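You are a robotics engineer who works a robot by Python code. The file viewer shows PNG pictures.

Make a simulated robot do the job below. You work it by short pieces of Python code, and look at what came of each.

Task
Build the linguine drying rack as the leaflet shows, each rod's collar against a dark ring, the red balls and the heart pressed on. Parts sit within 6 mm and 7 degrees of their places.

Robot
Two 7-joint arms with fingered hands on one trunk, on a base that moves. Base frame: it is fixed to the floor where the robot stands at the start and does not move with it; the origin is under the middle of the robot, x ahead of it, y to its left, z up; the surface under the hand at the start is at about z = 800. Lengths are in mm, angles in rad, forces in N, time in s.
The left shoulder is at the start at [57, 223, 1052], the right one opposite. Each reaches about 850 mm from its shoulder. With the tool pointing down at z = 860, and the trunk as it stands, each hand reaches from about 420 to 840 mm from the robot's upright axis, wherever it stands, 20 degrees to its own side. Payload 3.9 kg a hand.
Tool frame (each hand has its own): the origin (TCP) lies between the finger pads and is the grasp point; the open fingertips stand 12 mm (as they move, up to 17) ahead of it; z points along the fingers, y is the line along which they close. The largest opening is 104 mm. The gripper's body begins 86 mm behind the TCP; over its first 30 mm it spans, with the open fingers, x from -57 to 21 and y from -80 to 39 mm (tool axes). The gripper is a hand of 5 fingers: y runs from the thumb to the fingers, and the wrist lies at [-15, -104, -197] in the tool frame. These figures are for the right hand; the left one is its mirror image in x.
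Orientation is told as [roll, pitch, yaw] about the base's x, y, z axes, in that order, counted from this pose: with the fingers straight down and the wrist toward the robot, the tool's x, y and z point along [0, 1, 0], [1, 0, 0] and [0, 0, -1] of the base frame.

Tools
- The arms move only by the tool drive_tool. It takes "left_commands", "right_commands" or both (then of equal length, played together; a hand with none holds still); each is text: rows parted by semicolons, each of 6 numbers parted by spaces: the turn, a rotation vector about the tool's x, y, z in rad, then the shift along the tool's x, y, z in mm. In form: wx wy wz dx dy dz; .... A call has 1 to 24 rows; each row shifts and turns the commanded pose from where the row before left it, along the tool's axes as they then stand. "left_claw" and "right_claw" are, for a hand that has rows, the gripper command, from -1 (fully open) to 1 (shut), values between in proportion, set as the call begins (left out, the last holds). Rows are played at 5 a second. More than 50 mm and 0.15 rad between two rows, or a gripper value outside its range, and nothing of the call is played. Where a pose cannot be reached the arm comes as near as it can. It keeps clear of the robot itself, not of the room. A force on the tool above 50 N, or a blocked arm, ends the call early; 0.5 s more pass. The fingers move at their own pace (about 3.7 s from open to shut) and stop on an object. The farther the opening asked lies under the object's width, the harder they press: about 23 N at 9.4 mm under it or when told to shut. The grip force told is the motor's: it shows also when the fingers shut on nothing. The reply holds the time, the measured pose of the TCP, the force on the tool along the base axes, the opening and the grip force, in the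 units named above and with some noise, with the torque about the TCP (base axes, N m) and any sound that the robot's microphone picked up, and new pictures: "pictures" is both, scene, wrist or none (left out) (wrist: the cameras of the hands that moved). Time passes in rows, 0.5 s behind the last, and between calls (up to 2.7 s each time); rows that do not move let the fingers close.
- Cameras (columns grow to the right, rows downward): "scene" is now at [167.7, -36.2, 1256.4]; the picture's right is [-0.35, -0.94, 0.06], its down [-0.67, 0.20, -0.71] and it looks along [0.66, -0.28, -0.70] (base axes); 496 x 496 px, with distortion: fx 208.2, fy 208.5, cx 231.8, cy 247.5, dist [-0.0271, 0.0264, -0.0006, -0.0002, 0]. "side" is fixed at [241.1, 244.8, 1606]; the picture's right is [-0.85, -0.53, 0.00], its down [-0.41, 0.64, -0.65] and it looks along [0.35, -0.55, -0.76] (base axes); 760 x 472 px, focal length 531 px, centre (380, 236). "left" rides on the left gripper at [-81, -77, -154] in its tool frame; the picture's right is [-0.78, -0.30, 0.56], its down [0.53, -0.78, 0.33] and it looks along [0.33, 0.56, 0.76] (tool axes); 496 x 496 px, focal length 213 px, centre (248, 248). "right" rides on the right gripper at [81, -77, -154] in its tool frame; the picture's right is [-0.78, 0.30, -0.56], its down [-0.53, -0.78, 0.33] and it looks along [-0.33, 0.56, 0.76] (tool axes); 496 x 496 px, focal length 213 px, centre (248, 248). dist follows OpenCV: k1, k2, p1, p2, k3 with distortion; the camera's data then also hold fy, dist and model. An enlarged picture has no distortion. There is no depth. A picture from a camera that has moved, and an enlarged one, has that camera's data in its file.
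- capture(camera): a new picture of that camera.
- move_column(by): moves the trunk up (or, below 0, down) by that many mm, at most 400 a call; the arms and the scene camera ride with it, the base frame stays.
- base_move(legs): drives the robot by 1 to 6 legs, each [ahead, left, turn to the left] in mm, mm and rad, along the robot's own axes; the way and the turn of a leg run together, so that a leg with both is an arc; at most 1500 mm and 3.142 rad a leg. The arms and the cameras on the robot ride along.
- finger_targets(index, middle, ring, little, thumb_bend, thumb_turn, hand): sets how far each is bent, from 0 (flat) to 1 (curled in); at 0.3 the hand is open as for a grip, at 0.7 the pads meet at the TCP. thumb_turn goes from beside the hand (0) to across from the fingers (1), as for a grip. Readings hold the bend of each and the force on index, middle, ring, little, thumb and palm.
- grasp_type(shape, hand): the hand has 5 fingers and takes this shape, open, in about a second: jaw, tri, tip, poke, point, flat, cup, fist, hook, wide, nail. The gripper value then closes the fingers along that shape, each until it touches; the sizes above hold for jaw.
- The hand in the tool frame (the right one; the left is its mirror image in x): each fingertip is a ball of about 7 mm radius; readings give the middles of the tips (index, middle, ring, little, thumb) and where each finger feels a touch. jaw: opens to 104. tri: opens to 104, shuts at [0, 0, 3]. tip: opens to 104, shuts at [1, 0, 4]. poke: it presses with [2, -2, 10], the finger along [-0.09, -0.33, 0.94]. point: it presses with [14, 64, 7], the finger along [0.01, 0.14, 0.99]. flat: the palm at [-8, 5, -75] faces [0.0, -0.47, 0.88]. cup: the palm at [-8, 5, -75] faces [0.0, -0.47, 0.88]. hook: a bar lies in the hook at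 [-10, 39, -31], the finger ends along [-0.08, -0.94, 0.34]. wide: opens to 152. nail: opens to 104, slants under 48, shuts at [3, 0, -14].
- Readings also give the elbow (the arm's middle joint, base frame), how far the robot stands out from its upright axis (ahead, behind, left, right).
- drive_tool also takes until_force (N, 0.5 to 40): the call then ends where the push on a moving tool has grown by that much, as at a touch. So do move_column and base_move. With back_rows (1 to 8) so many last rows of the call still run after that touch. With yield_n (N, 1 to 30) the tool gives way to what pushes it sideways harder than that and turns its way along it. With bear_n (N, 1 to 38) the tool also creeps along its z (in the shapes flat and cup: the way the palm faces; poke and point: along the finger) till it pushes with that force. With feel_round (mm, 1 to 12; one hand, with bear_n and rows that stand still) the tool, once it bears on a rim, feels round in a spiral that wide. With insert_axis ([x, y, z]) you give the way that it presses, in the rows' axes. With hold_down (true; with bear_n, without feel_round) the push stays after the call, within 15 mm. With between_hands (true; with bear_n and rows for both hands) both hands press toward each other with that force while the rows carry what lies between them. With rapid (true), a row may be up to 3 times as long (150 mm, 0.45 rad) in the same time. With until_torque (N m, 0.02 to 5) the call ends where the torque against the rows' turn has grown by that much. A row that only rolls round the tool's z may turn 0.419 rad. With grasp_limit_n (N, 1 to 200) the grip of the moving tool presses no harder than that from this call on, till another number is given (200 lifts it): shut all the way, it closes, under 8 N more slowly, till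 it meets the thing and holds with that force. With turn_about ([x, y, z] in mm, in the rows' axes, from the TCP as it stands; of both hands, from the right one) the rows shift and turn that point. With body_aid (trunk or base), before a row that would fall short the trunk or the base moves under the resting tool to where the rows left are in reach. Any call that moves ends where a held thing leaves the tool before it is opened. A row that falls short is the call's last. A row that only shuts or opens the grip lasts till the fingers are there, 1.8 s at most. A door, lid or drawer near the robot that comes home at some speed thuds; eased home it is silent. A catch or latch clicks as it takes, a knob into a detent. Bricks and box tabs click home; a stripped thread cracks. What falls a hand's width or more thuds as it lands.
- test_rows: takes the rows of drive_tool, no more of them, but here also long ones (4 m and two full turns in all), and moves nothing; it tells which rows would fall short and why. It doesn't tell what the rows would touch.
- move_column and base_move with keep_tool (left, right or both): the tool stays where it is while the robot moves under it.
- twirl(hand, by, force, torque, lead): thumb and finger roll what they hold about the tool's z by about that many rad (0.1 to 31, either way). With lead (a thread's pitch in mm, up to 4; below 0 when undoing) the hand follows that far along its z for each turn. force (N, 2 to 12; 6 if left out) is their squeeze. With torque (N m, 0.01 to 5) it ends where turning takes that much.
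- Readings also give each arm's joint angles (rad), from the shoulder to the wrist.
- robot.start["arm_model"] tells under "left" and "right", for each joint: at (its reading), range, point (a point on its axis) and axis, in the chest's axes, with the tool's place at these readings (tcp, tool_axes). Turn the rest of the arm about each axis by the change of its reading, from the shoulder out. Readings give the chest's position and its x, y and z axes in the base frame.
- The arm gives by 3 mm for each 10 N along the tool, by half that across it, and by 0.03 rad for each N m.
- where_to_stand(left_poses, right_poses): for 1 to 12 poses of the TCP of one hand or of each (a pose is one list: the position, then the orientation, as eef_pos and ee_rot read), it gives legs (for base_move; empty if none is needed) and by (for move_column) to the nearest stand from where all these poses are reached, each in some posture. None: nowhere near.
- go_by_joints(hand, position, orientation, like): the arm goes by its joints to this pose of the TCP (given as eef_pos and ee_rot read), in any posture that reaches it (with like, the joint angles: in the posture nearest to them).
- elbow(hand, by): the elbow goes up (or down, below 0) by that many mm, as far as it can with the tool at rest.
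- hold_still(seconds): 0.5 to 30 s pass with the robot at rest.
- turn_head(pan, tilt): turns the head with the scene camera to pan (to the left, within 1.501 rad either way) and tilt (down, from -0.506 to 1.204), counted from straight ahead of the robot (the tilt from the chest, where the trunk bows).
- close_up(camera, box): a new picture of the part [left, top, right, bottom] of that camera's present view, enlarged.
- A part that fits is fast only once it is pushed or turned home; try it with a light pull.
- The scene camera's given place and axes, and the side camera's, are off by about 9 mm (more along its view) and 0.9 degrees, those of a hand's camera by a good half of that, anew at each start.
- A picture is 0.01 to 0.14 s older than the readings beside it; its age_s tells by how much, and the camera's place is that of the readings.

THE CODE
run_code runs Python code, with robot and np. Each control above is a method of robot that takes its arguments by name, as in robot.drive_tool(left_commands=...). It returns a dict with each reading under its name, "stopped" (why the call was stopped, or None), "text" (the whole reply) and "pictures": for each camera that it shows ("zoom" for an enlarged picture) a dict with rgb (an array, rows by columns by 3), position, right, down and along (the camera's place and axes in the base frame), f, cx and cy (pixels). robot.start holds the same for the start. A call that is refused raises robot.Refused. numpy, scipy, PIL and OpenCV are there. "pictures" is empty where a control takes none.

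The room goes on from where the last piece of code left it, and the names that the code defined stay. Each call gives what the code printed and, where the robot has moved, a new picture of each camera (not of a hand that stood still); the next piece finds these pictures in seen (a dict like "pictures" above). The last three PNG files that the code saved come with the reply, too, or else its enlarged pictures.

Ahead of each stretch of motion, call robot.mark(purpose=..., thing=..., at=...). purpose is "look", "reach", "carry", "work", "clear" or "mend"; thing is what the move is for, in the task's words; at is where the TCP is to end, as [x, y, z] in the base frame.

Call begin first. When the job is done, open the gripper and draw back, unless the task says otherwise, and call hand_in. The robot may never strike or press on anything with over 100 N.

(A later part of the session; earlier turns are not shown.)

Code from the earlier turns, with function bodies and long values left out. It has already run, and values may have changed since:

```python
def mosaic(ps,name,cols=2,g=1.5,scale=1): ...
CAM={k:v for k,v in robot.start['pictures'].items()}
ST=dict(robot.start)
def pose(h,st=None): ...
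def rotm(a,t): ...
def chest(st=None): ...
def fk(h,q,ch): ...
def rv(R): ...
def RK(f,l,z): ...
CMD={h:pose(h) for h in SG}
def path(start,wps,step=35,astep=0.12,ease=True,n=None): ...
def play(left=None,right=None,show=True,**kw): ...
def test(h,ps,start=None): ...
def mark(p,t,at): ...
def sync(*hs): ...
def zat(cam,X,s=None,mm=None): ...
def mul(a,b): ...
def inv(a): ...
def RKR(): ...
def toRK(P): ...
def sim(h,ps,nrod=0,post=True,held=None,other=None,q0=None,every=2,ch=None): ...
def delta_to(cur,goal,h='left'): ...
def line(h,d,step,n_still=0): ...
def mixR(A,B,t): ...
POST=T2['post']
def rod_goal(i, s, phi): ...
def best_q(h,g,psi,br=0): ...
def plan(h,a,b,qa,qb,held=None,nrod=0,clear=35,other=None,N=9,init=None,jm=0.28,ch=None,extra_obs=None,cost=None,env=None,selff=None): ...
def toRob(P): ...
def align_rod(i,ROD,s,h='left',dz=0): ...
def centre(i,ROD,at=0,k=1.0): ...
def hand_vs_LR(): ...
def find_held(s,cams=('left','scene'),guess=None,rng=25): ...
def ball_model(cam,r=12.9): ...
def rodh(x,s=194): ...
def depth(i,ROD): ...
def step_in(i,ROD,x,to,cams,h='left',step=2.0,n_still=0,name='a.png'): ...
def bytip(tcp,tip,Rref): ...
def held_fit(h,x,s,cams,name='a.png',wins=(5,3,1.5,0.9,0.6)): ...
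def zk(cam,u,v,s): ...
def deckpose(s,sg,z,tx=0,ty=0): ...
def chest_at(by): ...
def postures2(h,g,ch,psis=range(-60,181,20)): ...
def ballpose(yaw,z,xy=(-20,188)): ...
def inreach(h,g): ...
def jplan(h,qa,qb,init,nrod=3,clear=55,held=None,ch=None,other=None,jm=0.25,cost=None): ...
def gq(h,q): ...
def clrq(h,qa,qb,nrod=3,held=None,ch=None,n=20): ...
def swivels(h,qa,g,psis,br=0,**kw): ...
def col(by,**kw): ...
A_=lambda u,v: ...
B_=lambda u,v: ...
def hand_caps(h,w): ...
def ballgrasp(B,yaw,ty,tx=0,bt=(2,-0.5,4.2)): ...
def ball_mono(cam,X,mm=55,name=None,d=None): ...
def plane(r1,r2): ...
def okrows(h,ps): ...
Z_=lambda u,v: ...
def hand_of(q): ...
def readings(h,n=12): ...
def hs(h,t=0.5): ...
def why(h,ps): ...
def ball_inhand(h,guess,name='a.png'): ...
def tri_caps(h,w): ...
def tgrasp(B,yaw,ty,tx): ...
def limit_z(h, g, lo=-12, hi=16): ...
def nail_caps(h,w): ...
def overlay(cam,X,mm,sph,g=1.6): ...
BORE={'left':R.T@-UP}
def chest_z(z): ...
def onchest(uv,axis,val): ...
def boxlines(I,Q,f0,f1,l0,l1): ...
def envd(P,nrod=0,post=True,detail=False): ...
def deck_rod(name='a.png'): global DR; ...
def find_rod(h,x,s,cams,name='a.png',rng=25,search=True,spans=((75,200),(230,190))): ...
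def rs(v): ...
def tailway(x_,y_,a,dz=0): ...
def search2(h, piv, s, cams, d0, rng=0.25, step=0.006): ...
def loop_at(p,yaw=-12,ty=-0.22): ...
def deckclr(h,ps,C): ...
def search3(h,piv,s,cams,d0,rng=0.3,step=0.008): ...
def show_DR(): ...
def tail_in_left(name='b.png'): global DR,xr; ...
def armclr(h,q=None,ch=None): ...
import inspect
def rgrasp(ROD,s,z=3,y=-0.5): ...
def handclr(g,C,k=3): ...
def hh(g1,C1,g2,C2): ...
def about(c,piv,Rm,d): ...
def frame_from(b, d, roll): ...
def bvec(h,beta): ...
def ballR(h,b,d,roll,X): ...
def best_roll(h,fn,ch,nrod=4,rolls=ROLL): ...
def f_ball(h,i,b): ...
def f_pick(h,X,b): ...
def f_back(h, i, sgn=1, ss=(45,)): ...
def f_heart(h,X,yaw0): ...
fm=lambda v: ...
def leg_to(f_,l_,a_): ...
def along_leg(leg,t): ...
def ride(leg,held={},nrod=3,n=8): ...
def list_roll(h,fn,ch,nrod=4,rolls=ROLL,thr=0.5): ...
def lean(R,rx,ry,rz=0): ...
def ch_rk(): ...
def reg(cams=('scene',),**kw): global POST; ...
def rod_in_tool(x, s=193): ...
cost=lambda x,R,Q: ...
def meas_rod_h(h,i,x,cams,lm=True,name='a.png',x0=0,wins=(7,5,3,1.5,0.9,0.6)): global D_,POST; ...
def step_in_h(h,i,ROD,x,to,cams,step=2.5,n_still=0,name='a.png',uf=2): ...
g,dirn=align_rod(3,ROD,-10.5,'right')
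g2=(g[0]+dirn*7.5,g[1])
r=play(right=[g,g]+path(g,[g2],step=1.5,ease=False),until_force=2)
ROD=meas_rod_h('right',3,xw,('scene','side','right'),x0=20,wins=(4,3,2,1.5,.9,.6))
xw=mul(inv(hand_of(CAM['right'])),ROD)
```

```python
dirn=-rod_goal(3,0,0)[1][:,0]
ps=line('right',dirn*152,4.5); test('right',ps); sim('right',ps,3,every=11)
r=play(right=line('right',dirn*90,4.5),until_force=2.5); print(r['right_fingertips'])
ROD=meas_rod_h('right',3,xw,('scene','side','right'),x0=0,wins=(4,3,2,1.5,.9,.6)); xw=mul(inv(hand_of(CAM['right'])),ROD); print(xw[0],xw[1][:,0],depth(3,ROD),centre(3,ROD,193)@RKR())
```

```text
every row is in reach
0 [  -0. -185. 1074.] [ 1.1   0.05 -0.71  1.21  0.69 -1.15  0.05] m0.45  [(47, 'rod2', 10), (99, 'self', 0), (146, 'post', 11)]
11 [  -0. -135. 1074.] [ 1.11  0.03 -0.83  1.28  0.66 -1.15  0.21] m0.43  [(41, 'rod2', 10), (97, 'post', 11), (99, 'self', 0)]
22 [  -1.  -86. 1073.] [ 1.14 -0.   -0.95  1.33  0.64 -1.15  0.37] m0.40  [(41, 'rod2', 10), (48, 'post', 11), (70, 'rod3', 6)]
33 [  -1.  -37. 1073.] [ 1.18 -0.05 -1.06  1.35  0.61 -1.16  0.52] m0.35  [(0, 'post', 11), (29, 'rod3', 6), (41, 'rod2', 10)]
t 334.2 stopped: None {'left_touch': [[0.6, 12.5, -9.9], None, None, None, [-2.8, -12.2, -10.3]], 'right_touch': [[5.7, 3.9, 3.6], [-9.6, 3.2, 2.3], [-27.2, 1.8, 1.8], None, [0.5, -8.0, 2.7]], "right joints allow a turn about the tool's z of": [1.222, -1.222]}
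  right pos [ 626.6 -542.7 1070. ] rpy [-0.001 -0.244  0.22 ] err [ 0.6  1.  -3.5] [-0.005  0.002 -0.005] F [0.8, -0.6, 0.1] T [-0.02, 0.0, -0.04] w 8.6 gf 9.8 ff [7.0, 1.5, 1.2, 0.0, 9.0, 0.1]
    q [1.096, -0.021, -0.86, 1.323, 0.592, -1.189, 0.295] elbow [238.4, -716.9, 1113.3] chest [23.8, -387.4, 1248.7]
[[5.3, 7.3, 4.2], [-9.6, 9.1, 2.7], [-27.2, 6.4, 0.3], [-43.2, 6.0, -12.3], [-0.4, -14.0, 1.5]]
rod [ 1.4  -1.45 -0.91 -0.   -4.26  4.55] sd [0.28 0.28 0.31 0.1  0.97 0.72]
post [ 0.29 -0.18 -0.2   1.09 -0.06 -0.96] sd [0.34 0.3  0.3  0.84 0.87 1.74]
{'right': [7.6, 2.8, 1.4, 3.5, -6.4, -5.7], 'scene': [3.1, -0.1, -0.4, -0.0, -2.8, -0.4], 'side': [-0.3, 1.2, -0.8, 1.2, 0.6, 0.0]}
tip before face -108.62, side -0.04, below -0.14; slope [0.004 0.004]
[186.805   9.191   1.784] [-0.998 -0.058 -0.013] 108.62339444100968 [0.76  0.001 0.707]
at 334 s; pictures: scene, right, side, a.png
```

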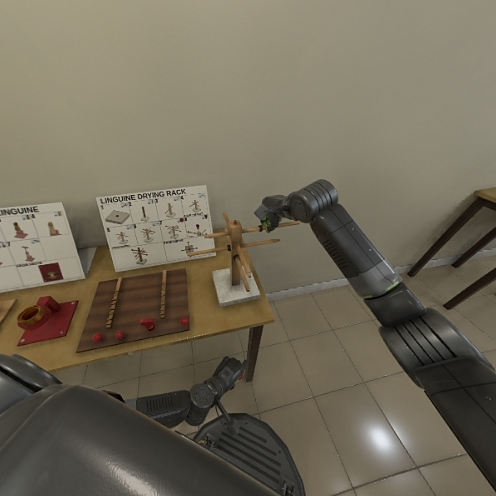

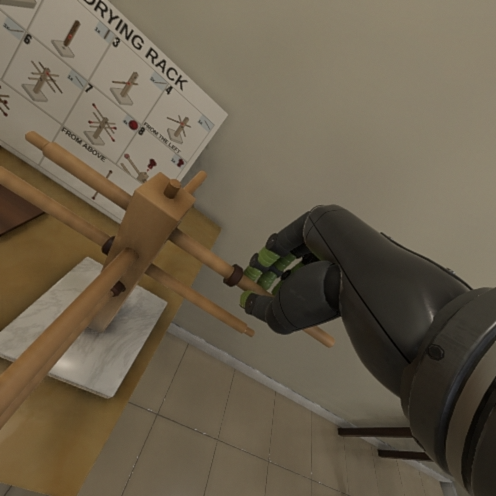

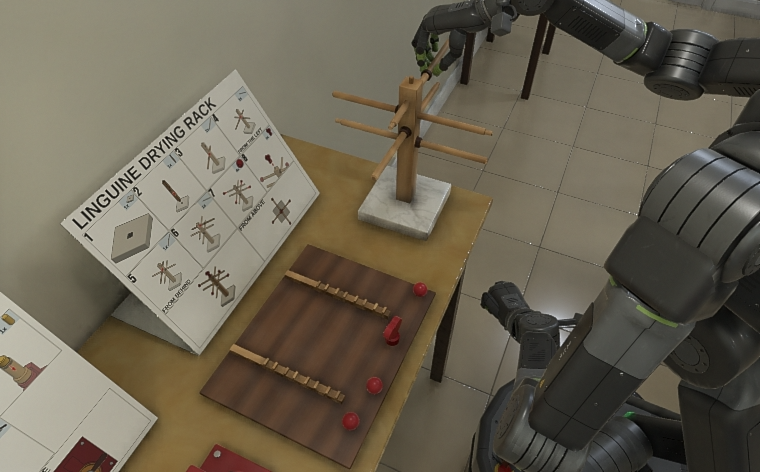

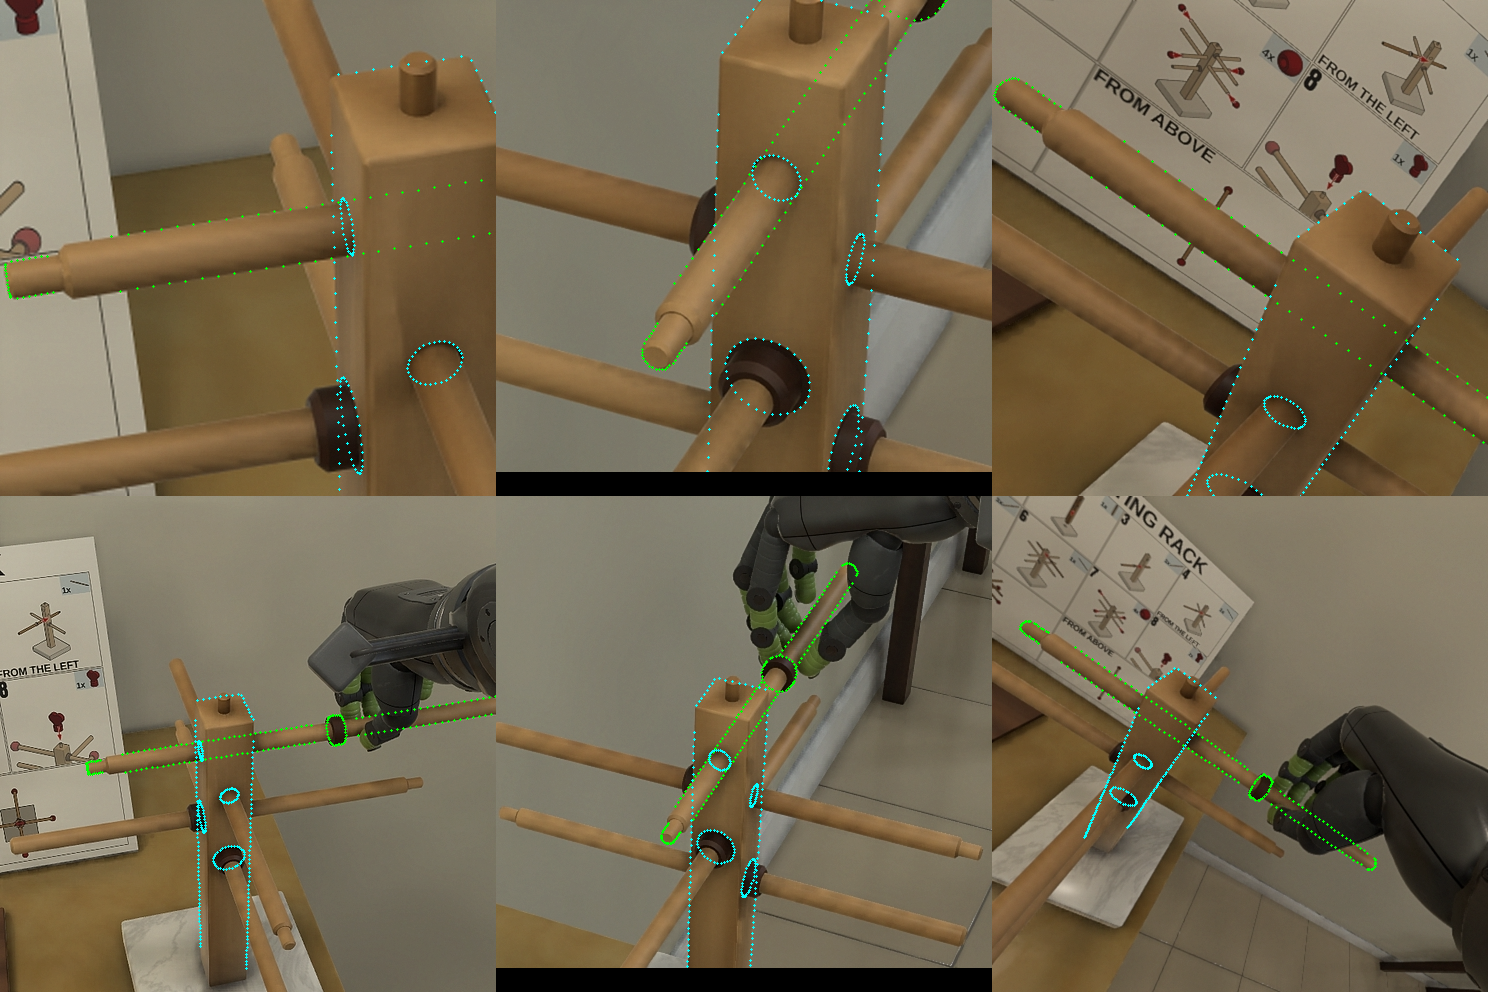

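```python
c0=CMD['right']; cz=centre(3,ROD,193)
g1=(c0[0]+dirn*54+cz,c0[1]); g2=(c0[0]+dirn*59.5+cz,c0[1])
r=play(right=path(c0,[g1],step=4.5,ease=False)+path(g1,[g2],step=1.4,ease=False),until_force=2.5); print(r['right_fingertips'])
ROD=meas_rod_h('right',3,xw,('scene','side','right'),x0=0,wins=(4,3,2,1.5,.9,.6)); xw=mul(inv(hand_of(CAM['right'])),ROD); print(xw[0],xw[1][:,0],depth(3,ROD),centre(3,ROD,193)@RKR(),toRK(POST[0]+POST[1][:,2]*270))
mosaic([zat('right',rod_goal(3,0,0)[0],mm=90),zat('scene',rod_goal(3,0,0)[0],mm=90)],'c.png',g=1.4)
```

```text
t 338.0 stopped: None {'left_touch': [[0.2, 12.8, -9.3], None, None, None, [-2.7, -12.8, -10.2]], 'right_touch': [[6.2, 3.8, 3.2], [-9.7, 3.0, 3.0], [-26.8, 2.0, 2.0], None, [0.1, -7.5, 2.3]], "right joints allow a turn about the tool's z of": [1.396, -1.396]}
  right pos [ 618.7 -485.  1071.9] rpy [-0.001 -0.244  0.22 ] err [ 1.8 -0.1 -2.3] [-0.005  0.002 -0.005] F [0.7, -0.6, -0.9] T [-0.03, 0.01, -0.03] w 7.8 gf 10.1 ff [6.3, 1.5, 1.3, 0.0, 8.7, 0.0]
    q [1.243, -0.021, -1.143, 1.344, 0.667, -1.122, 0.576] elbow [254.7, -721.9, 1151.9] chest [23.9, -387.5, 1248.8]
[[6.0, 8.5, 3.4], [-11.2, 8.9, 4.2], [-27.2, 7.0, 0.2], [-43.2, 6.0, -12.3], [-0.4, -14.0, 1.5]]
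rod [ 0.6   2.03 -0.45  0.    0.02 -7.95] sd [0.29 0.26 0.32 0.1  1.1  0.78]
post [-0.06  0.39  0.25 -0.43  0.34  0.58] sd [0.34 0.29 0.3  0.87 0.81 1.91]
{'right': [8.3, 3.4, 1.1, 3.4, -6.5, -5.7], 'scene': [2.2, -0.5, -0.1, -0.5, -2.2, -0.3], 'side': [-0.2, 1.4, -0.6, 1.3, 0.4, -0.1]}
tip before face -167.09, side 0.80, below -0.84; slope [-0.003  0.003]
[186.325   7.131   1.321] [-0.999 -0.05  -0.013] 167.08709652855322 [ 0.308  0.001 -0.307] [   0.786   -0.151 1099.614]
at 338 s; pictures: scene, right, side, a.png, c.png
```

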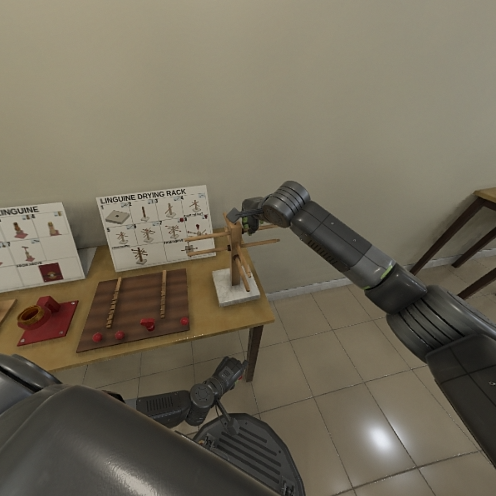

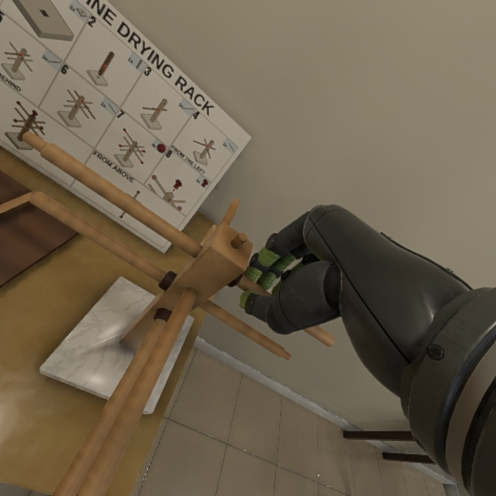

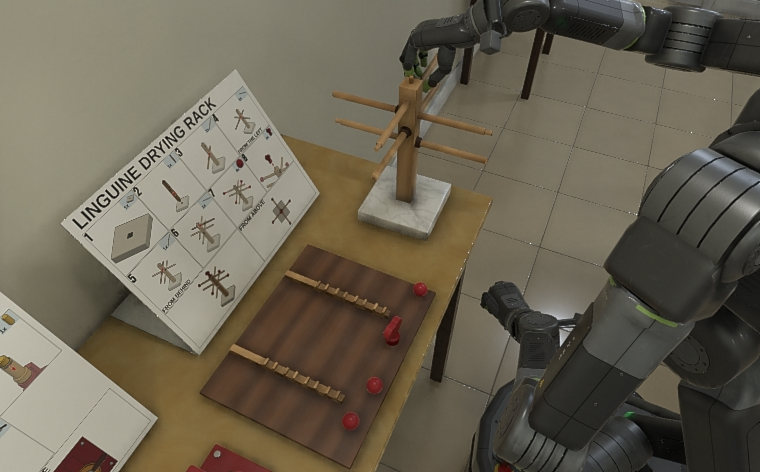

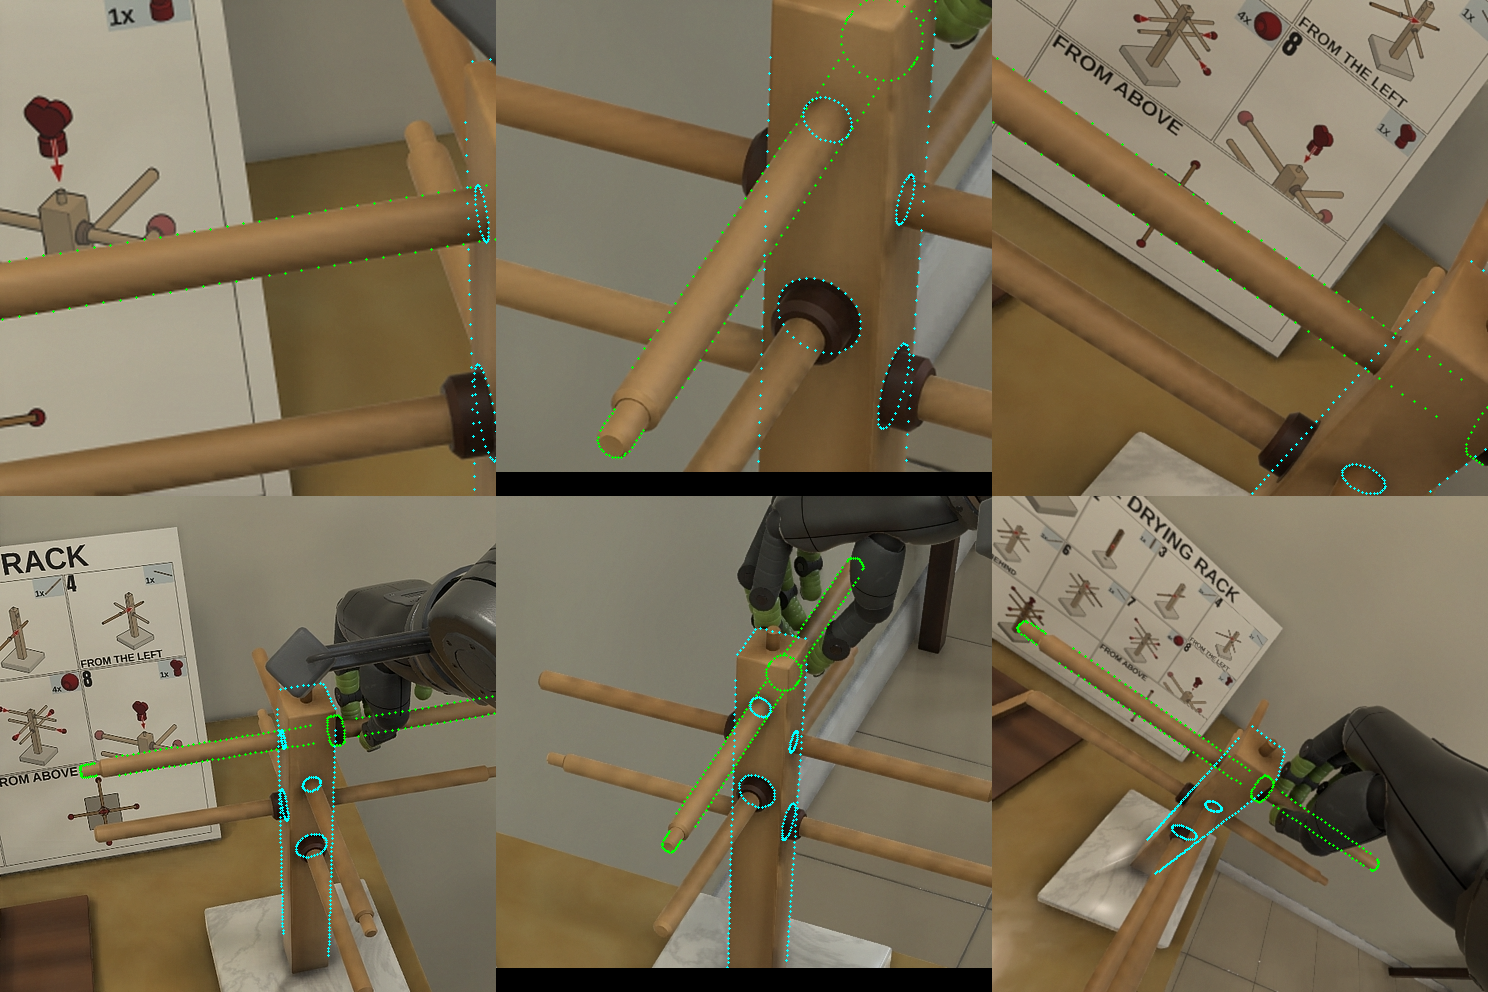

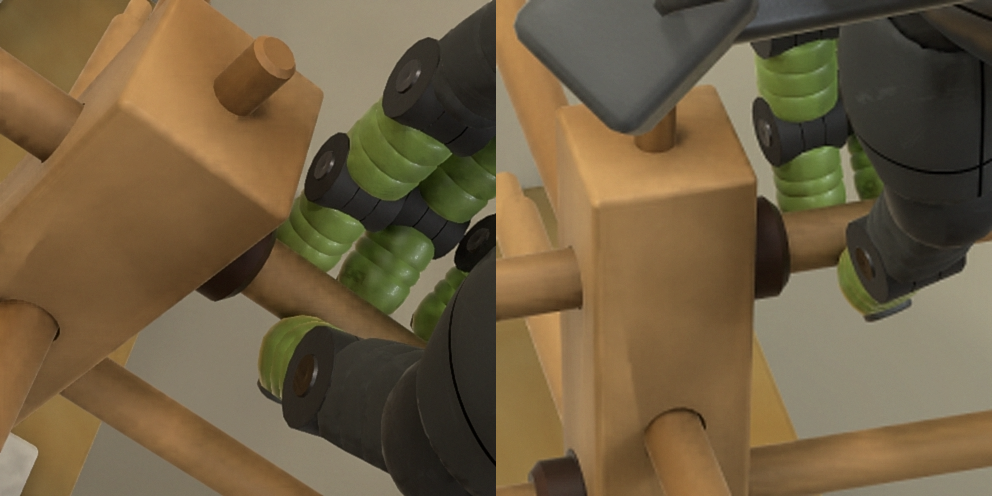

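```python
sync('left')
def W_(g): return RK(*g[0]),RKR()@g[1]
for roll,psi in ((140,60),(160,55),(-40,60)):
    gI=W_(ballR('left',BORE['left'],np.array([-0.12,-0.985,0.12])/np.linalg.norm([-0.12,-0.985,0.12]),np.radians(roll),[-25,255,1075]))
    qb=best_q('left',gI,psi,1); print(roll,qb.round(2))
    W,Q=plan('left',CMD['left'],gI,ST['left_joint angles'],qb,nrod=4,clear=60,cost=lambda x,R,Q:np.maximum(0,0.45-Q[:,5])*10)
    for g,q in zip(W,Q[4::4]): print('  ',toRob(g[0]).round(),toRK(g[0]).round(),q.round(2),(RKR().T@g[1][:,2]).round(2))
    pl=path(CMD['left'],W,step=35,astep=0.13); print(len(pl)); test('left',pl)
    globals()['PL%d'%abs(roll)]=(W,Q,gI)
```

```text
140 [-0.3   1.07  0.6   1.8  -1.09  1.56 -0.27]
plan cost 256.4, lack of room 9.9, joint margin -0.03, length 2314
   [ 153.  191. 1414.] [-311.  201. 1414.] [ 0.36  0.46 -0.43  2.54  0.4   0.76 -2.65] [-0.15  0.63  0.76]
   [ 351.  502. 1707.] [  29.  342. 1707.] [-0.89  1.72  1.64  1.68  1.81  0.48 -2.49] [0.22 0.34 0.91]
   [ 305.  469. 1502.] [ -28.  342. 1502.] [-0.47  1.15  0.95  2.23  1.6   0.51 -2.66] [0.24 0.26 0.93]
   [ 409.  484. 1415.] [  66.  293. 1415.] [-0.81  1.36  0.91  1.9   1.1   0.79 -1.92] [ 0.41 -0.01  0.91]
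   [ 446.  435. 1306.] [  67.  232. 1306.] [-0.52  1.25  0.54  1.9   0.58  0.63 -1.53] [ 0.53 -0.3   0.79]
   [ 446.  417. 1211.] [  58.  218. 1211.] [-0.62  1.3   0.57  1.73  0.02  0.88 -1.02] [ 0.47 -0.68  0.57]
   [ 397.  407. 1140.] [  12.  238. 1140.] [-0.55  1.18  0.67  1.72 -0.61  1.21 -0.57] [ 0.32 -0.92  0.24]
   [ 364.  391. 1075.] [ -25.  244. 1075.] [-0.3   1.07  0.6   1.8  -1.09  1.56 -0.27] [ 0.2  -0.97 -0.15]
66
left hand would fall short: row 3, 4, 5, 6, 7, 8, 9, 10, 11, 12, 13, 14, 15, 16, 17, 18, 19, 20, 21, 22 (row 3: the arm would meet the robot's body; short by 66.0 mm and 0.297 rad; another posture of the arm reaches the last pose; with body_aid the robot looks for a place from which the rows are in reach)
160 [-0.41  0.93  0.74  1.97 -1.28  1.41 -0.46]
plan cost 36.0, lack of room 7.8, joint margin 0.37, length 753
   [259.  96. 738.] [-280.   62.  738.] [ 0.28  0.75 -1.7   1.46  1.    1.06 -1.11] [ 0.46 -0.78 -0.42]
   [381. 213. 941.] [-113.   88.  941.] [-0.21  0.68 -0.71  1.83  0.98  1.06 -1.28] [ 0.92 -0.4  -0.04]
   [379. 268. 938.] [-83. 134. 938.] [-0.51  0.6  -0.23  2.    0.89  0.6  -1.04] [ 0.87 -0.41 -0.27]
   [ 357.  278. 1024.] [ -95.  155. 1024.] [-0.63  0.86 -0.05  2.06  0.46  0.75 -0.88] [ 0.82 -0.57  0.08]
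   [ 353.  280. 1081.] [ -97.  159. 1081.] [-0.71  0.93  0.22  2.14  0.12  0.71 -0.75] [ 0.71 -0.66  0.24]
   [ 352.  305. 1086.] [ -84.  180. 1086.] [-0.65  0.94  0.42  2.   -0.36  0.96 -0.58] [ 0.47 -0.81  0.34]
   [ 353.  348. 1080.] [ -58.  215. 1080.] [-0.56  0.92  0.64  1.94 -0.83  1.2  -0.47] [ 0.32 -0.92  0.21]
   [ 364.  391. 1076.] [ -24.  244. 1076.] [-0.41  0.93  0.74  1.97 -1.28  1.41 -0.45] [ 0.27 -0.96 -0.02]
41
every row is in reach
-40 [-0.06  0.75  0.05  1.27  0.14  1.47  2.  ]
plan cost 148.8, lack of room 22.7, joint margin -0.05, length 1147
   [333.  17. 806.] [-265.  -44.  806.] [ 0.46  0.33 -1.41  1.95  2.84  1.7  -1.31] [ 0.09 -0.22 -0.97]
   [ 300.  338. 1108.] [-108.  237. 1108.] [-0.08  0.65 -0.74  2.23  1.23  1.82 -1.86] [0.92 0.4  0.03]
   [ 347.  330. 1029.] [ -73.  203. 1029.] [-0.17  0.4  -0.55  2.19  1.56  1.67 -1.2 ] [ 0.96  0.03 -0.29]
   [ 351.  375. 1023.] [ -45.  238. 1023.] [-0.46  0.17 -0.02  2.04  1.12  0.99 -0.35] [ 0.96 -0.28  0.03]
   [ 383.  407. 1072.] [   1.  246. 1072.] [-0.41  0.19  0.32  2.04  0.77  0.5   0.37] [ 0.78 -0.62  0.12]
   [ 422.  414. 1112.] [  36.  229. 1112.] [-0.27  0.47  0.34  1.82  0.34  0.63  1.04] [ 0.5  -0.84  0.2 ]
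   [ 411.  416. 1105.] [  29.  237. 1105.] [-0.19  0.68  0.23  1.53  0.23  1.    1.57] [ 0.08 -0.95  0.29]
   [ 361.  390. 1078.] [ -28.  244. 1078.] [-0.07  0.75  0.05  1.28  0.14  1.47  2.  ] [-0.42 -0.83  0.37]
45
every row is in reach
at 338 s; pictures: scene, side
```

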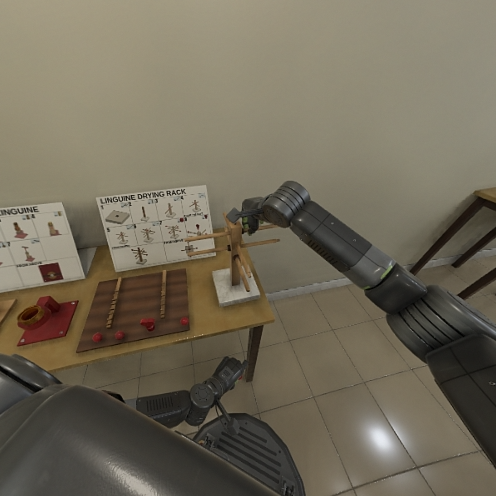

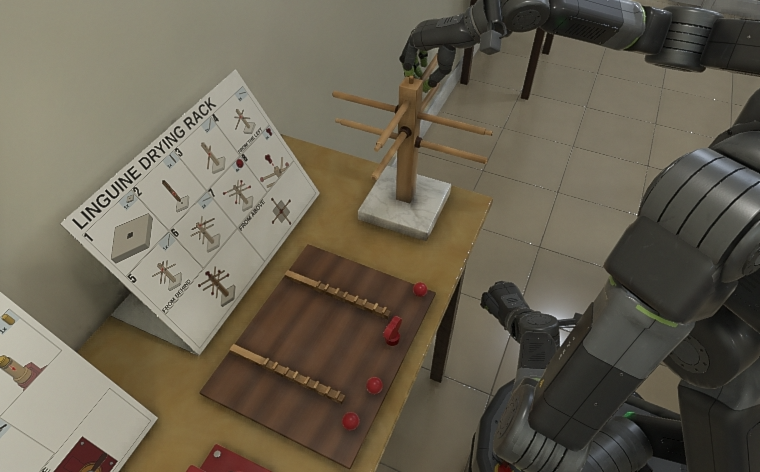

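```python
gI=W_(ballR('left',BORE['left'],np.array([-0.08,-0.99,0.08])/np.linalg.norm([-0.08,-0.99,0.08]),np.radians(150),[-15,250,1073]))
qb=best_q('left',gI,60,1); qa=np.array(ST['left_joint angles']); print(qa,qb.round(2))
c0=CMD['left']; print('slerp angle',np.linalg.norm(rv(gI[1]@c0[1].T)))
for t in (0,.25,.5,.75,1):
    g=fk('left',qa+(qb-qa)*t,chest())[:2]; Rm=mixR(c0[1],gI[1],t); print(t,toRK(g[0]).round(),'z',(RKR().T@g[1][:,2]).round(2),'y',(RKR().T@g[1][:,1]).round(2),'| z',(RKR().T@Rm[:,2]).round(2),'y',(RKR().T@Rm[:,1]).round(2))
Rj=lambda t:fk('left',qa+(qb-qa)*t,chest())[1]
W=[(RK(-268,65,770),Rj(0.22)),(RK(-235,125,925),Rj(0.5)),(RK(-125,205,1045),Rj(0.8)),gI]
pl=path(c0,W,step=35,astep=0.135); print(len(pl)); test('left',pl); sim('left',pl,4,every=2)
```

```text
[-0.11   0.483 -0.944  1.478  2.105  0.483 -1.566] [-0.36  1.05  0.65  1.89 -1.21  1.43 -0.31]
slerp angle 2.933887141705204
0 [-251.   53.  620.] z [ 0.17 -0.24 -0.96] y [ 0.56 -0.77  0.3 ] | z [ 0.17 -0.24 -0.96] y [ 0.56 -0.77  0.29]
0.25 [-18. 124. 808.] z [ 0.86 -0.23 -0.45] y [ 0.21 -0.65  0.73] | z [ 0.53 -0.28 -0.8 ] y [-0.04 -0.95  0.3 ]
0.5 [  14.  166. 1039.] z [ 0.85 -0.38  0.35] y [-0.52 -0.64  0.56] | z [ 0.71 -0.49 -0.51] y [-0.57 -0.82 -0.  ]
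0.75 [ -55.  168. 1111.] z [ 0.32 -0.8   0.51] y [-0.83 -0.5  -0.26] | z [ 0.6  -0.76 -0.24] y [-0.76 -0.45 -0.47]
1 [ -13.  239. 1074.] z [ 0.28 -0.95 -0.12] y [-0.5  -0.04 -0.86] | z [ 0.28 -0.95 -0.13] y [-0.5  -0.03 -0.86]
30
every row is in reach
0 [-252.   52.  634.] [-0.14  0.48 -0.94  1.52  2.05  0.55 -1.58] m0.82  [(28, 'self', 21), (51, 'table', 13), (103, 'leg', 12)]
2 [-262.   56.  687.] [-0.25  0.45 -0.94  1.64  1.74  0.78 -1.57] m0.85  [(-25, 'self', 21), (55, 'table', 13), (122, 'leg', 12)]
4 [-267.   61.  736.] [-0.3   0.42 -0.98  1.67  1.48  0.99 -1.58] m0.82  [(-52, 'self', 21), (68, 'table', 9), (138, 'leg', 7)]
6 [-268.   67.  782.] [-0.31  0.4  -1.01  1.65  1.25  1.17 -1.6 ] m0.81  [(-51, 'self', 21), (75, 'table', 8), (143, 'leg', 6)]
8 [-263.   78.  826.] [-0.3   0.44 -1.04  1.63  1.05  1.29 -1.64] m0.71  [(-43, 'self', 21), (84, 'table', 10), (154, 'tray', 9)]
10 [-254.   95.  866.] [-0.28  0.52 -1.04  1.64  0.87  1.37 -1.68] m0.64  [(-28, 'self', 21), (88, 'table', 10), (143, 'tray', 10)]
12 [-243.  114.  904.] [-0.25  0.64 -1.02  1.67  0.72  1.4  -1.72] m0.61  [(8, 'self', 21), (104, 'table', 14), (133, 'tray', 10)]
14 [-230.  131.  937.] [-0.23  0.8  -1.    1.72  0.6   1.39 -1.75] m0.62  [(61, 'self', 21), (104, 'table', 15), (120, 'tray', 14)]
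16 [-211.  150.  970.] [-0.2   1.   -0.96  1.79  0.51  1.35 -1.76] m0.65  [(46, 'table', 22), (88, 'tray', 21), (97, 'heart', 21)]
18 [-185.  170. 1001.] [-0.16  1.22 -0.9   1.84  0.45  1.31 -1.75] m0.67  [(7, 'table', 22), (19, 'tray', 22), (29, 'heart', 22)]
20 [-155.  189. 1027.] [-0.13  1.45 -0.86  1.87  0.41  1.27 -1.73] m0.64  [(-2, 'heart', 22), (26, 'tray', 22), (61, 'table', 22)]
22 [-124.  206. 1046.] [-0.1   1.67 -0.83  1.89  0.39  1.2  -1.7 ] m0.62  [(73, 'heart', 22), (85, 'tray', 22), (99, 'self', 0)]
24 [ -90.  219. 1059.] [-0.07  1.86 -0.8   1.9   0.37  1.09 -1.65] m0.61  [(84, 'rod4', 10), (99, 'self', 0), (103, 'rod2', 6)]
26 [ -53.  230. 1068.] [-0.06  2.01 -0.74  1.91  0.33  0.95 -1.57] m0.55  [(67, 'rod4', 10), (89, 'rod2', 6), (99, 'self', 0)]
28 [ -20.  237. 1073.] [-0.1   2.12 -0.66  1.9   0.27  0.83 -1.48] m0.44  [(62, 'rod4', 10), (86, 'rod2', 6), (99, 'self', 0)]
29 [ -14.  239. 1073.] [-0.11  2.14 -0.64  1.9   0.25  0.81 -1.47] m0.43  [(62, 'rod4', 10), (86, 'rod2', 6), (99, 'self', 0)]
at 338 s; pictures: scene, side
```

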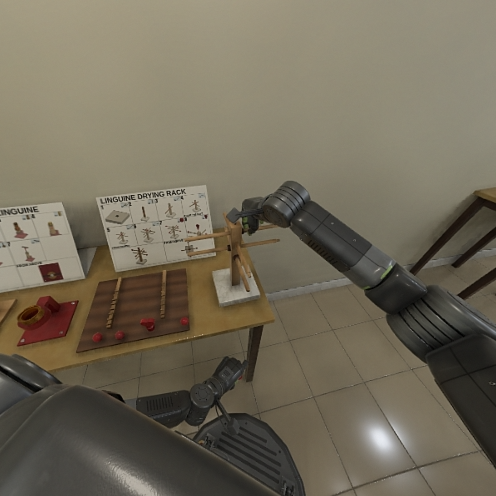

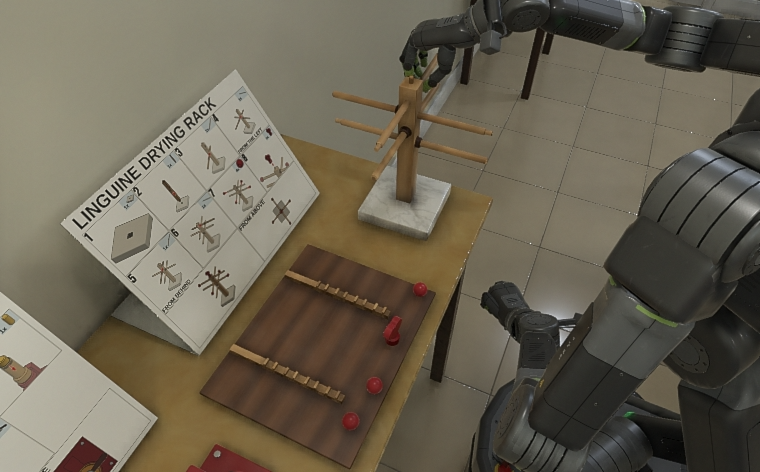

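```python
Rs=lambda t:mixR(c0[1],gI[1],t)
W=[(RK(-255,55,790),Rs(0.05)),(RK(-225,130,935),Rs(0.3)),(RK(-115,215,1045),Rs(0.7)),gI]
pl=path(c0,W,step=35,astep=0.135); print(len(pl)); test('left',pl); sim('left',pl,4,every=2)
for g in pl[::3]:
    print(toRK(g[0]).round(),[best_q('left',g,p_,1).round(2).tolist() for p_ in (50,80)])
```

```text
28
left hand would fall short: row 5, 6, 7, 8, 9, 10, 11 (row 5: joint 4 at its end (1 is at the shoulder); short by 15.0 mm and 0.07 rad; another posture of the arm reaches the last pose; with body_aid the robot looks for a place from which the rows are in reach)
0 [-250.   52.  637.] [-0.1   0.52 -0.97  1.56  2.2   0.53 -1.65] m0.66  [(35, 'self', 21), (47, 'table', 13), (100, 'leg', 12)]
2 [-254.   53.  705.] [-0.08  0.65 -1.03  1.85  2.41  0.69 -1.85] m0.45  [(18, 'self', 21), (29, 'table', 13), (104, 'leg', 12)]
4 [-255.   55.  773.] [-0.03  0.75 -1.08  2.1   2.54  0.85 -2.01] m0.33  [(15, 'self', 21), (36, 'table', 13), (111, 'leg', 12)]
6 [-251.   68.  839.] [ 0.05  0.89 -1.14  2.32  2.58  0.95 -2.18] m0.19  [(-2, 'self', 22), (65, 'table', 8), (108, 'rod1', 13)]
8 [-239.   99.  892.] [ 0.08  1.09 -1.17  2.47  2.54  0.9  -2.31] m0.04 FAIL [(-15, 'self', 22), (96, 'rod1', 13), (97, 'table', 10)]
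10 [-227.  126.  930.] [-0.13  1.27 -0.94  2.47  2.37  0.65 -2.33] m0.04 FAIL [(33, 'self', 22), (99, 'table', 10), (106, 'rod1', 13)]
12 [-212.  148.  960.] [-0.37  1.49 -0.69  2.47  2.04  0.51 -2.13] m0.04 FAIL [(95, 'self', 22), (106, 'tray', 10), (119, 'table', 10)]
14 [-191.  169.  989.] [-0.54  1.87 -0.59  2.47  1.66  0.67 -1.78] m0.04 FAIL [(99, 'self', 0), (126, 'tray', 10), (131, 'heart', 14)]
16 [-163.  190. 1015.] [-0.3   2.07 -0.79  2.47  1.43  0.69 -1.67] m0.04 FAIL [(99, 'self', 0), (133, 'rod2', 10), (142, 'rod4', 8)]
18 [-133.  207. 1036.] [-0.2   2.21 -0.86  2.44  1.24  0.7  -1.64] m0.07  [(99, 'self', 0), (120, 'rod4', 10), (123, 'rod2', 10)]
20 [-105.  219. 1050.] [-0.2   2.27 -0.84  2.32  1.01  0.76 -1.59] m0.19  [(97, 'rod4', 10), (99, 'self', 0), (110, 'rod2', 10)]
22 [ -76.  228. 1061.] [-0.2   2.3  -0.8   2.19  0.83  0.81 -1.59] m0.27  [(79, 'rod4', 10), (99, 'self', 0), (101, 'rod2', 6)]
24 [ -45.  235. 1069.] [-0.22  2.29 -0.73  2.04  0.65  0.84 -1.62] m0.28  [(67, 'rod4', 10), (91, 'rod2', 6), (99, 'self', 0)]
26 [ -19.  238. 1073.] [-0.26  2.26 -0.65  1.92  0.51  0.86 -1.66] m0.30  [(62, 'rod4', 10), (87, 'rod2', 6), (99, 'self', 0)]
27 [ -14.  239. 1073.] [-0.26  2.25 -0.64  1.9   0.48  0.86 -1.66] m0.31  [(62, 'rod4', 10), (86, 'rod2', 6), (99, 'self', 0)]
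[-250.   52.  637.] [[0.02, 0.58, -1.16, 1.56, 2.21, 0.63, -1.51], [0.45, 0.61, -1.8, 1.56, 2.32, 0.93, -1.17]]
[-255.   54.  739.] [[0.01, 0.73, -1.14, 1.98, 2.47, 0.81, -1.86], [0.58, 0.76, -1.85, 1.98, 2.48, 1.09, -1.43]]
[-251.   68.  839.] [[-0.11, 0.83, -0.96, 2.32, 2.63, 0.88, -2.32], [0.61, 0.93, -1.77, 2.32, 2.53, 1.15, -1.83]]
[-233.  114.  912.] [[-0.64, 0.69, -0.26, 2.55, -3.14, 0.63, 2.93], [-0.25, 1.12, -0.79, 2.55, 2.63, 0.76, -2.57]]
[-212.  148.  960.] [[-0.79, 0.42, 0.22, 2.63, -2.24, 0.75, 1.74], [-0.88, 0.9, 0.08, 2.63, -2.82, 0.43, 2.51]]
[-177.  180. 1003.] [[-0.7, 0.4, 0.57, 2.59, -1.75, 1.03, 1.2], [-1.01, 0.82, 0.55, 2.59, -1.75, 0.53, 1.33]]
[-133.  207. 1036.] [[-0.6, 0.55, 0.76, 2.44, -1.46, 1.22, 0.81], [-1.04, 0.89, 0.83, 2.44, -1.24, 0.72, 0.67]]
[ -90.  224. 1055.] [[-0.49, 0.71, 0.79, 2.25, -1.32, 1.36, 0.41], [-1.02, 1.01, 0.94, 2.25, -1.04, 0.91, 0.21]]
[ -45.  235. 1069.] [[-0.35, 0.86, 0.73, 2.04, -1.29, 1.5, 0.0], [-0.94, 1.15, 0.94, 2.04, -0.98, 1.08, -0.2]]
[ -14.  239. 1073.] [[-0.21, 0.94, 0.64, 1.89, -1.31, 1.57, -0.27], [-0.82, 1.25, 0.85, 1.89, -0.99, 1.17, -0.45]]
at 338 s; pictures: scene, side
```

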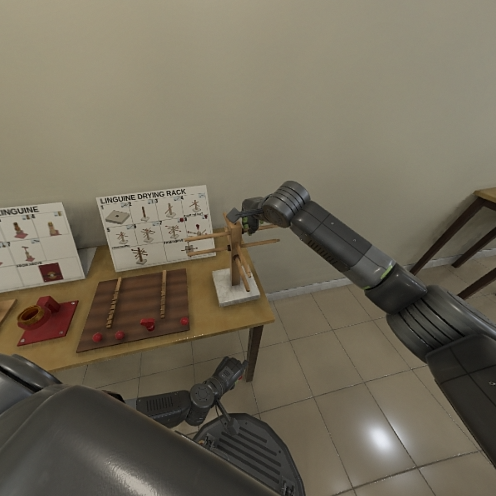

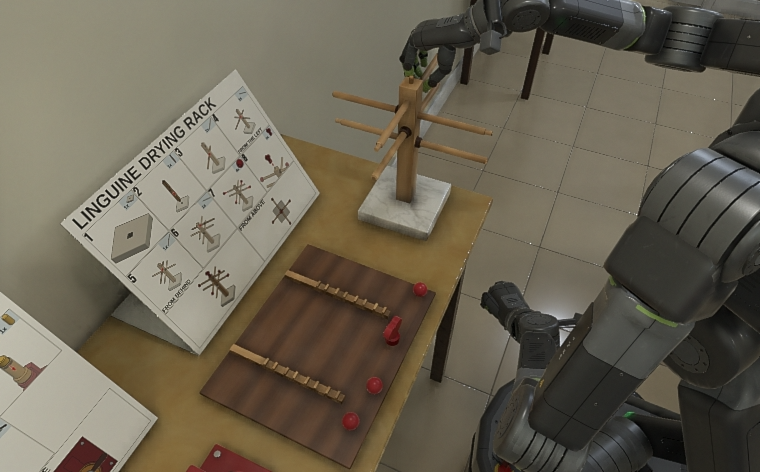

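```python
WR={'left':np.array([15,-104,-197.]),'right':np.array([-15,-104,-197.])}
def aim(h,R,wr,d):
    a=-R@WR[h]; a/=np.linalg.norm(a); b=RKR()@np.asarray(d,float); b/=np.linalg.norm(b); c=np.cross(a,b); R2=rotm(c/np.linalg.norm(c),np.arctan2(np.linalg.norm(c),a@b))@R
    return RK(*wr)-R2@WR[h],R2
W=[aim('left',Rj(0.15),(-325,235,880),(0.42,-0.8,-0.42)),aim('left',Rj(0.4),(-280,300,1010),(0.55,-0.8,-0.2)),aim('left',Rj(0.72),(-160,370,1130),(0.4,-0.83,-0.35)),gI]
print(toRK(c0[0]+c0[1]@WR['left']),toRK(gI[0]+gI[1]@WR['left']))
pl=path(c0,W,step=35,astep=0.135); print(len(pl)); test('left',pl); sim('left',pl,4,every=2)
for g in pl[::3]:
    print(toRK(g[0]).round(),[best_q('left',g,p_,1).round(2).tolist() for p_ in (40,70)])
```

```text
[-328.322  188.019  778.352] [ -28.517  425.064 1194.727]
28
every row is in reach
0 [-248.   52.  638.] [-0.12  0.51 -0.95  1.54  2.09  0.5  -1.58] m0.77  [(37, 'self', 21), (46, 'table', 13), (100, 'leg', 12)]
2 [-243.   53.  706.] [-0.18  0.63 -0.92  1.75  1.93  0.51 -1.54] m0.76  [(22, 'self', 22), (23, 'table', 13), (102, 'leg', 12)]
4 [-233.   55.  775.] [-0.22  0.74 -0.9   1.93  1.78  0.53 -1.51] m0.59  [(2, 'self', 22), (20, 'table', 9), (104, 'leg', 8)]
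6 [-216.   66.  841.] [-0.24  0.86 -0.87  2.1   1.73  0.59 -1.62] m0.42  [(2, 'self', 22), (47, 'table', 10), (103, 'rod1', 13)]
8 [-192.   88.  901.] [-0.27  1.01 -0.82  2.25  1.74  0.65 -1.76] m0.26  [(21, 'self', 22), (81, 'rod1', 12), (83, 'table', 10)]
10 [-163.  114.  954.] [-0.29  1.2  -0.77  2.36  1.74  0.72 -1.89] m0.15  [(59, 'self', 22), (88, 'rod1', 11), (95, 'rod3', 12)]
12 [-141.  131.  984.] [-0.28  1.37 -0.74  2.41  1.75  0.75 -2.04] m0.10  [(98, 'rod3', 12), (99, 'rod1', 11), (99, 'self', 0)]
14 [-122.  144. 1008.] [-0.26  1.55 -0.72  2.44  1.78  0.73 -2.15] m0.07  [(96, 'rod2', 10), (99, 'self', 0), (107, 'rod3', 12)]
16 [-103.  157. 1026.] [-0.23  1.74 -0.71  2.44  1.77  0.69 -2.21] m0.07  [(80, 'rod2', 10), (86, 'rod4', 10), (99, 'self', 0)]
18 [ -85.  169. 1041.] [-0.19  1.92 -0.71  2.41  1.66  0.63 -2.18] m0.10  [(64, 'rod4', 10), (71, 'rod2', 10), (99, 'self', 0)]
20 [ -67.  184. 1052.] [-0.17  2.06 -0.72  2.33  1.38  0.6  -2.02] m0.18  [(49, 'rod4', 10), (65, 'rod2', 6), (99, 'self', 0)]
22 [ -48.  201. 1062.] [-0.22  2.19 -0.7   2.2   1.06  0.68 -1.84] m0.31  [(43, 'rod4', 10), (64, 'rod2', 6), (99, 'self', 0)]
24 [ -31.  220. 1069.] [-0.28  2.28 -0.68  2.05  0.8   0.81 -1.76] m0.29  [(49, 'rod4', 10), (72, 'rod2', 6), (99, 'self', 0)]
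26 [ -17.  236. 1072.] [-0.32  2.31 -0.65  1.92  0.61  0.89 -1.74] m0.26  [(60, 'rod4', 10), (84, 'rod2', 6), (99, 'self', 0)]
27 [ -14.  239. 1073.] [-0.31  2.3  -0.64  1.9   0.57  0.89 -1.73] m0.26  [(62, 'rod4', 10), (86, 'rod2', 6), (99, 'self', 0)]
[-248.   52.  638.] [[-0.11, 0.52, -0.96, 1.54, 2.1, 0.5, -1.58], [0.29, 0.63, -1.57, 1.54, 2.2, 0.82, -1.24]]
[-238.   54.  741.] [[-0.33, 0.59, -0.71, 1.84, 1.83, 0.37, -1.6], [0.12, 0.8, -1.35, 1.84, 1.93, 0.78, -1.37]]
[-216.   66.  841.] [[-0.54, 0.56, -0.42, 2.1, 1.66, 0.18, -1.75], [-0.16, 0.9, -0.97, 2.1, 1.75, 0.65, -1.59]]
[-177.  101.  930.] [[-0.7, 0.39, -0.04, 2.32, -1.8, 0.15, 1.4], [-0.59, 0.84, -0.36, 2.32, 1.72, 0.35, -1.93]]
[-141.  131.  984.] [[-0.68, 0.29, 0.22, 2.41, -1.74, 0.44, 1.08], [-0.74, 0.76, 0.01, 2.41, 2.18, 0.08, -2.68]]
[-112.  151. 1017.] [[-0.58, 0.32, 0.4, 2.44, -1.78, 0.72, 0.92], [-0.77, 0.76, 0.27, 2.44, -1.92, 0.22, 1.23]]
[ -85.  169. 1041.] [[-0.46, 0.42, 0.56, 2.41, -1.72, 1.0, 0.71], [-0.75, 0.83, 0.5, 2.41, -1.63, 0.5, 0.78]]
[ -57.  193. 1057.] [[-0.34, 0.57, 0.67, 2.27, -1.56, 1.27, 0.38], [-0.72, 0.93, 0.68, 2.27, -1.33, 0.79, 0.31]]
[ -31.  220. 1069.] [[-0.19, 0.73, 0.69, 2.04, -1.42, 1.55, 0.01], [-0.64, 1.06, 0.74, 2.04, -1.13, 1.1, -0.13]]
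[ -14.  239. 1073.] [[-0.09, 0.83, 0.65, 1.89, -1.41, 1.71, -0.24], [-0.55, 1.15, 0.71, 1.89, -1.11, 1.3, -0.37]]
at 338 s; pictures: scene, side
```

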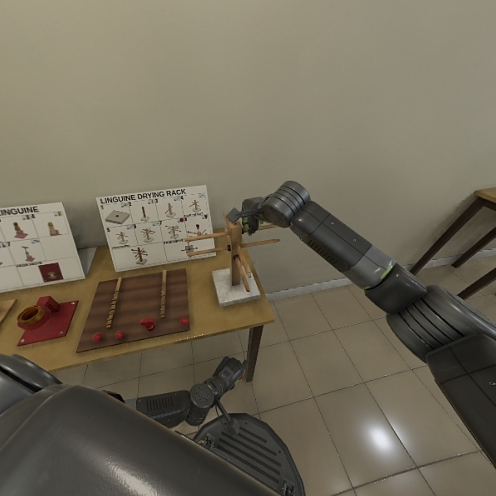

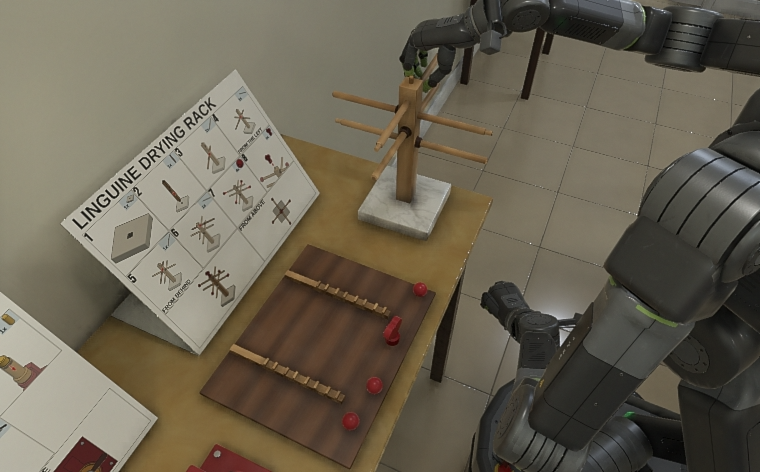

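```python
W=[aim('left',Rj(0.14),(-340,200,880),(0.38,-0.82,-0.42)),aim('left',Rj(0.4),(-262,300,1010),(0.6,-0.76,-0.12))]
pl=path(c0,W,step=33,astep=0.125); print(len(pl)); ok=test('left',pl); q=sim('left',pl,4,every=2); print(clrq('left',q,qb,4))
if ok:
    mark('carry','red ball',gI[0])
    r=play(left=pl); print(r['right_force'],r['right_finger forces'],pose('right')[0])
    print(clrq('left',ST['left_joint angles'],qb,4)); swivels('left',ST['left_joint angles'],gI,(40,60,80,100,120),br=1,nrod=4)
```

```text
16
every row is in reach
0 [-250.   46.  634.] [-0.11  0.5  -0.95  1.52  2.11  0.5  -1.6 ] m0.75  [(38, 'self', 21), (47, 'table', 13), (96, 'leg', 12)]
2 [-253.   27.  693.] [-0.13  0.55 -0.96  1.69  2.03  0.52 -1.61] m0.82  [(19, 'self', 21), (35, 'table', 13), (90, 'leg', 13)]
4 [-255.   18.  753.] [-0.15  0.63 -0.96  1.85  1.91  0.51 -1.6 ] m0.67  [(12, 'self', 22), (37, 'table', 13), (91, 'leg', 9)]
6 [-252.   18.  814.] [-0.16  0.7  -0.96  2.01  1.84  0.56 -1.69] m0.50  [(2, 'self', 22), (55, 'table', 9), (102, 'leg', 8)]
8 [-231.   34.  869.] [-0.16  0.8  -0.95  2.16  1.86  0.63 -1.87] m0.35  [(5, 'self', 22), (75, 'rod1', 13), (76, 'table', 10)]
10 [-199.   59.  914.] [-0.17  0.93 -0.91  2.27  1.86  0.69 -1.98] m0.24  [(17, 'self', 22), (62, 'rod1', 12), (81, 'rod3', 13)]
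12 [-162.   91.  952.] [-0.18  1.09 -0.85  2.34  1.81  0.75 -1.98] m0.17  [(49, 'self', 22), (67, 'rod1', 11), (76, 'rod3', 12)]
14 [-130.  120.  978.] [-0.21  1.25 -0.8   2.35  1.73  0.81 -1.88] m0.16  [(86, 'rod1', 11), (87, 'self', 22), (90, 'rod3', 11)]
15 [-125.  126.  983.] [-0.21  1.29 -0.79  2.35  1.71  0.82 -1.86] m0.16  [(91, 'rod1', 11), (93, 'rod3', 11), (95, 'self', 22)]
[(39, 'other', 6), (49, 'rod4', 10), (74, 'rod2', 22)]
t 342.4 stopped: None {'left_touch': [[1.3, 11.8, -9.3], None, None, None, [-3.0, -13.5, -10.5]], 'right_touch': [[6.5, 4.4, 4.2], [-10.0, 3.4, 2.6], [-28.9, 1.6, 1.4], None, [-0.3, -8.3, 3.2]], "left joints allow a turn about the tool's z of": [0.698, -3.142]}
  left pos [ 464.3 -341.   982.1] rpy [ 1.13  -0.562 -1.631] err [-2.8  0.7 -0.4] [-0.002 -0.    -0.004] F [0.8, -0.1, -1.0] T [0.01, 0.02, 0.03] w 19.5 gf 7.2 ff [7.4, 0.0, 0.0, 0.1, 7.8, 0.1]
    q [-0.283, 1.279, -0.73, 2.358, 1.681, 0.813, -1.85] elbow [280.8, 82.1, 1142.7] chest [25.2, -386.1, 1250.6]
[0.8, 0.1, -0.5] [5.9, 1.0, 1.1, 0.0, 7.8, 0.0] [ 618.6 -484.9 1071.9]
[(44, 'other', 6), (50, 'rod4', 10), (77, 'rod2', 22)]
40 [-0.09  0.82  0.65  1.9  -1.41  1.71 -0.24] m0.30 [(43, 'rod4', 22), (44, 'other', 6), (81, 'rod2', 22)]
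60 [-0.37  1.04  0.65  1.9  -1.22  1.43 -0.31] m0.58 [(44, 'other', 6), (50, 'rod4', 10), (77, 'rod2', 22)]
80 [-0.82  1.25  0.85  1.9  -0.99  1.16 -0.45] m0.33 [(49, 'rod4', 10), (59, 'other', 6), (78, 'rod2', 6)]
100 [-1.81  1.35  1.59  1.9  -0.69  0.94 -0.67] m-0.66 [(54, 'rod4', 10), (74, 'heart', 22), (75, 'rod2', 10)]
120 [-2.78  1.24  2.31  1.9  -0.28  0.81 -1.01] m-1.63 [(60, 'rod4', 6), (62, 'heart', 22), (67, 'rod2', 10)]
at 342 s; pictures: scene, left, side
```

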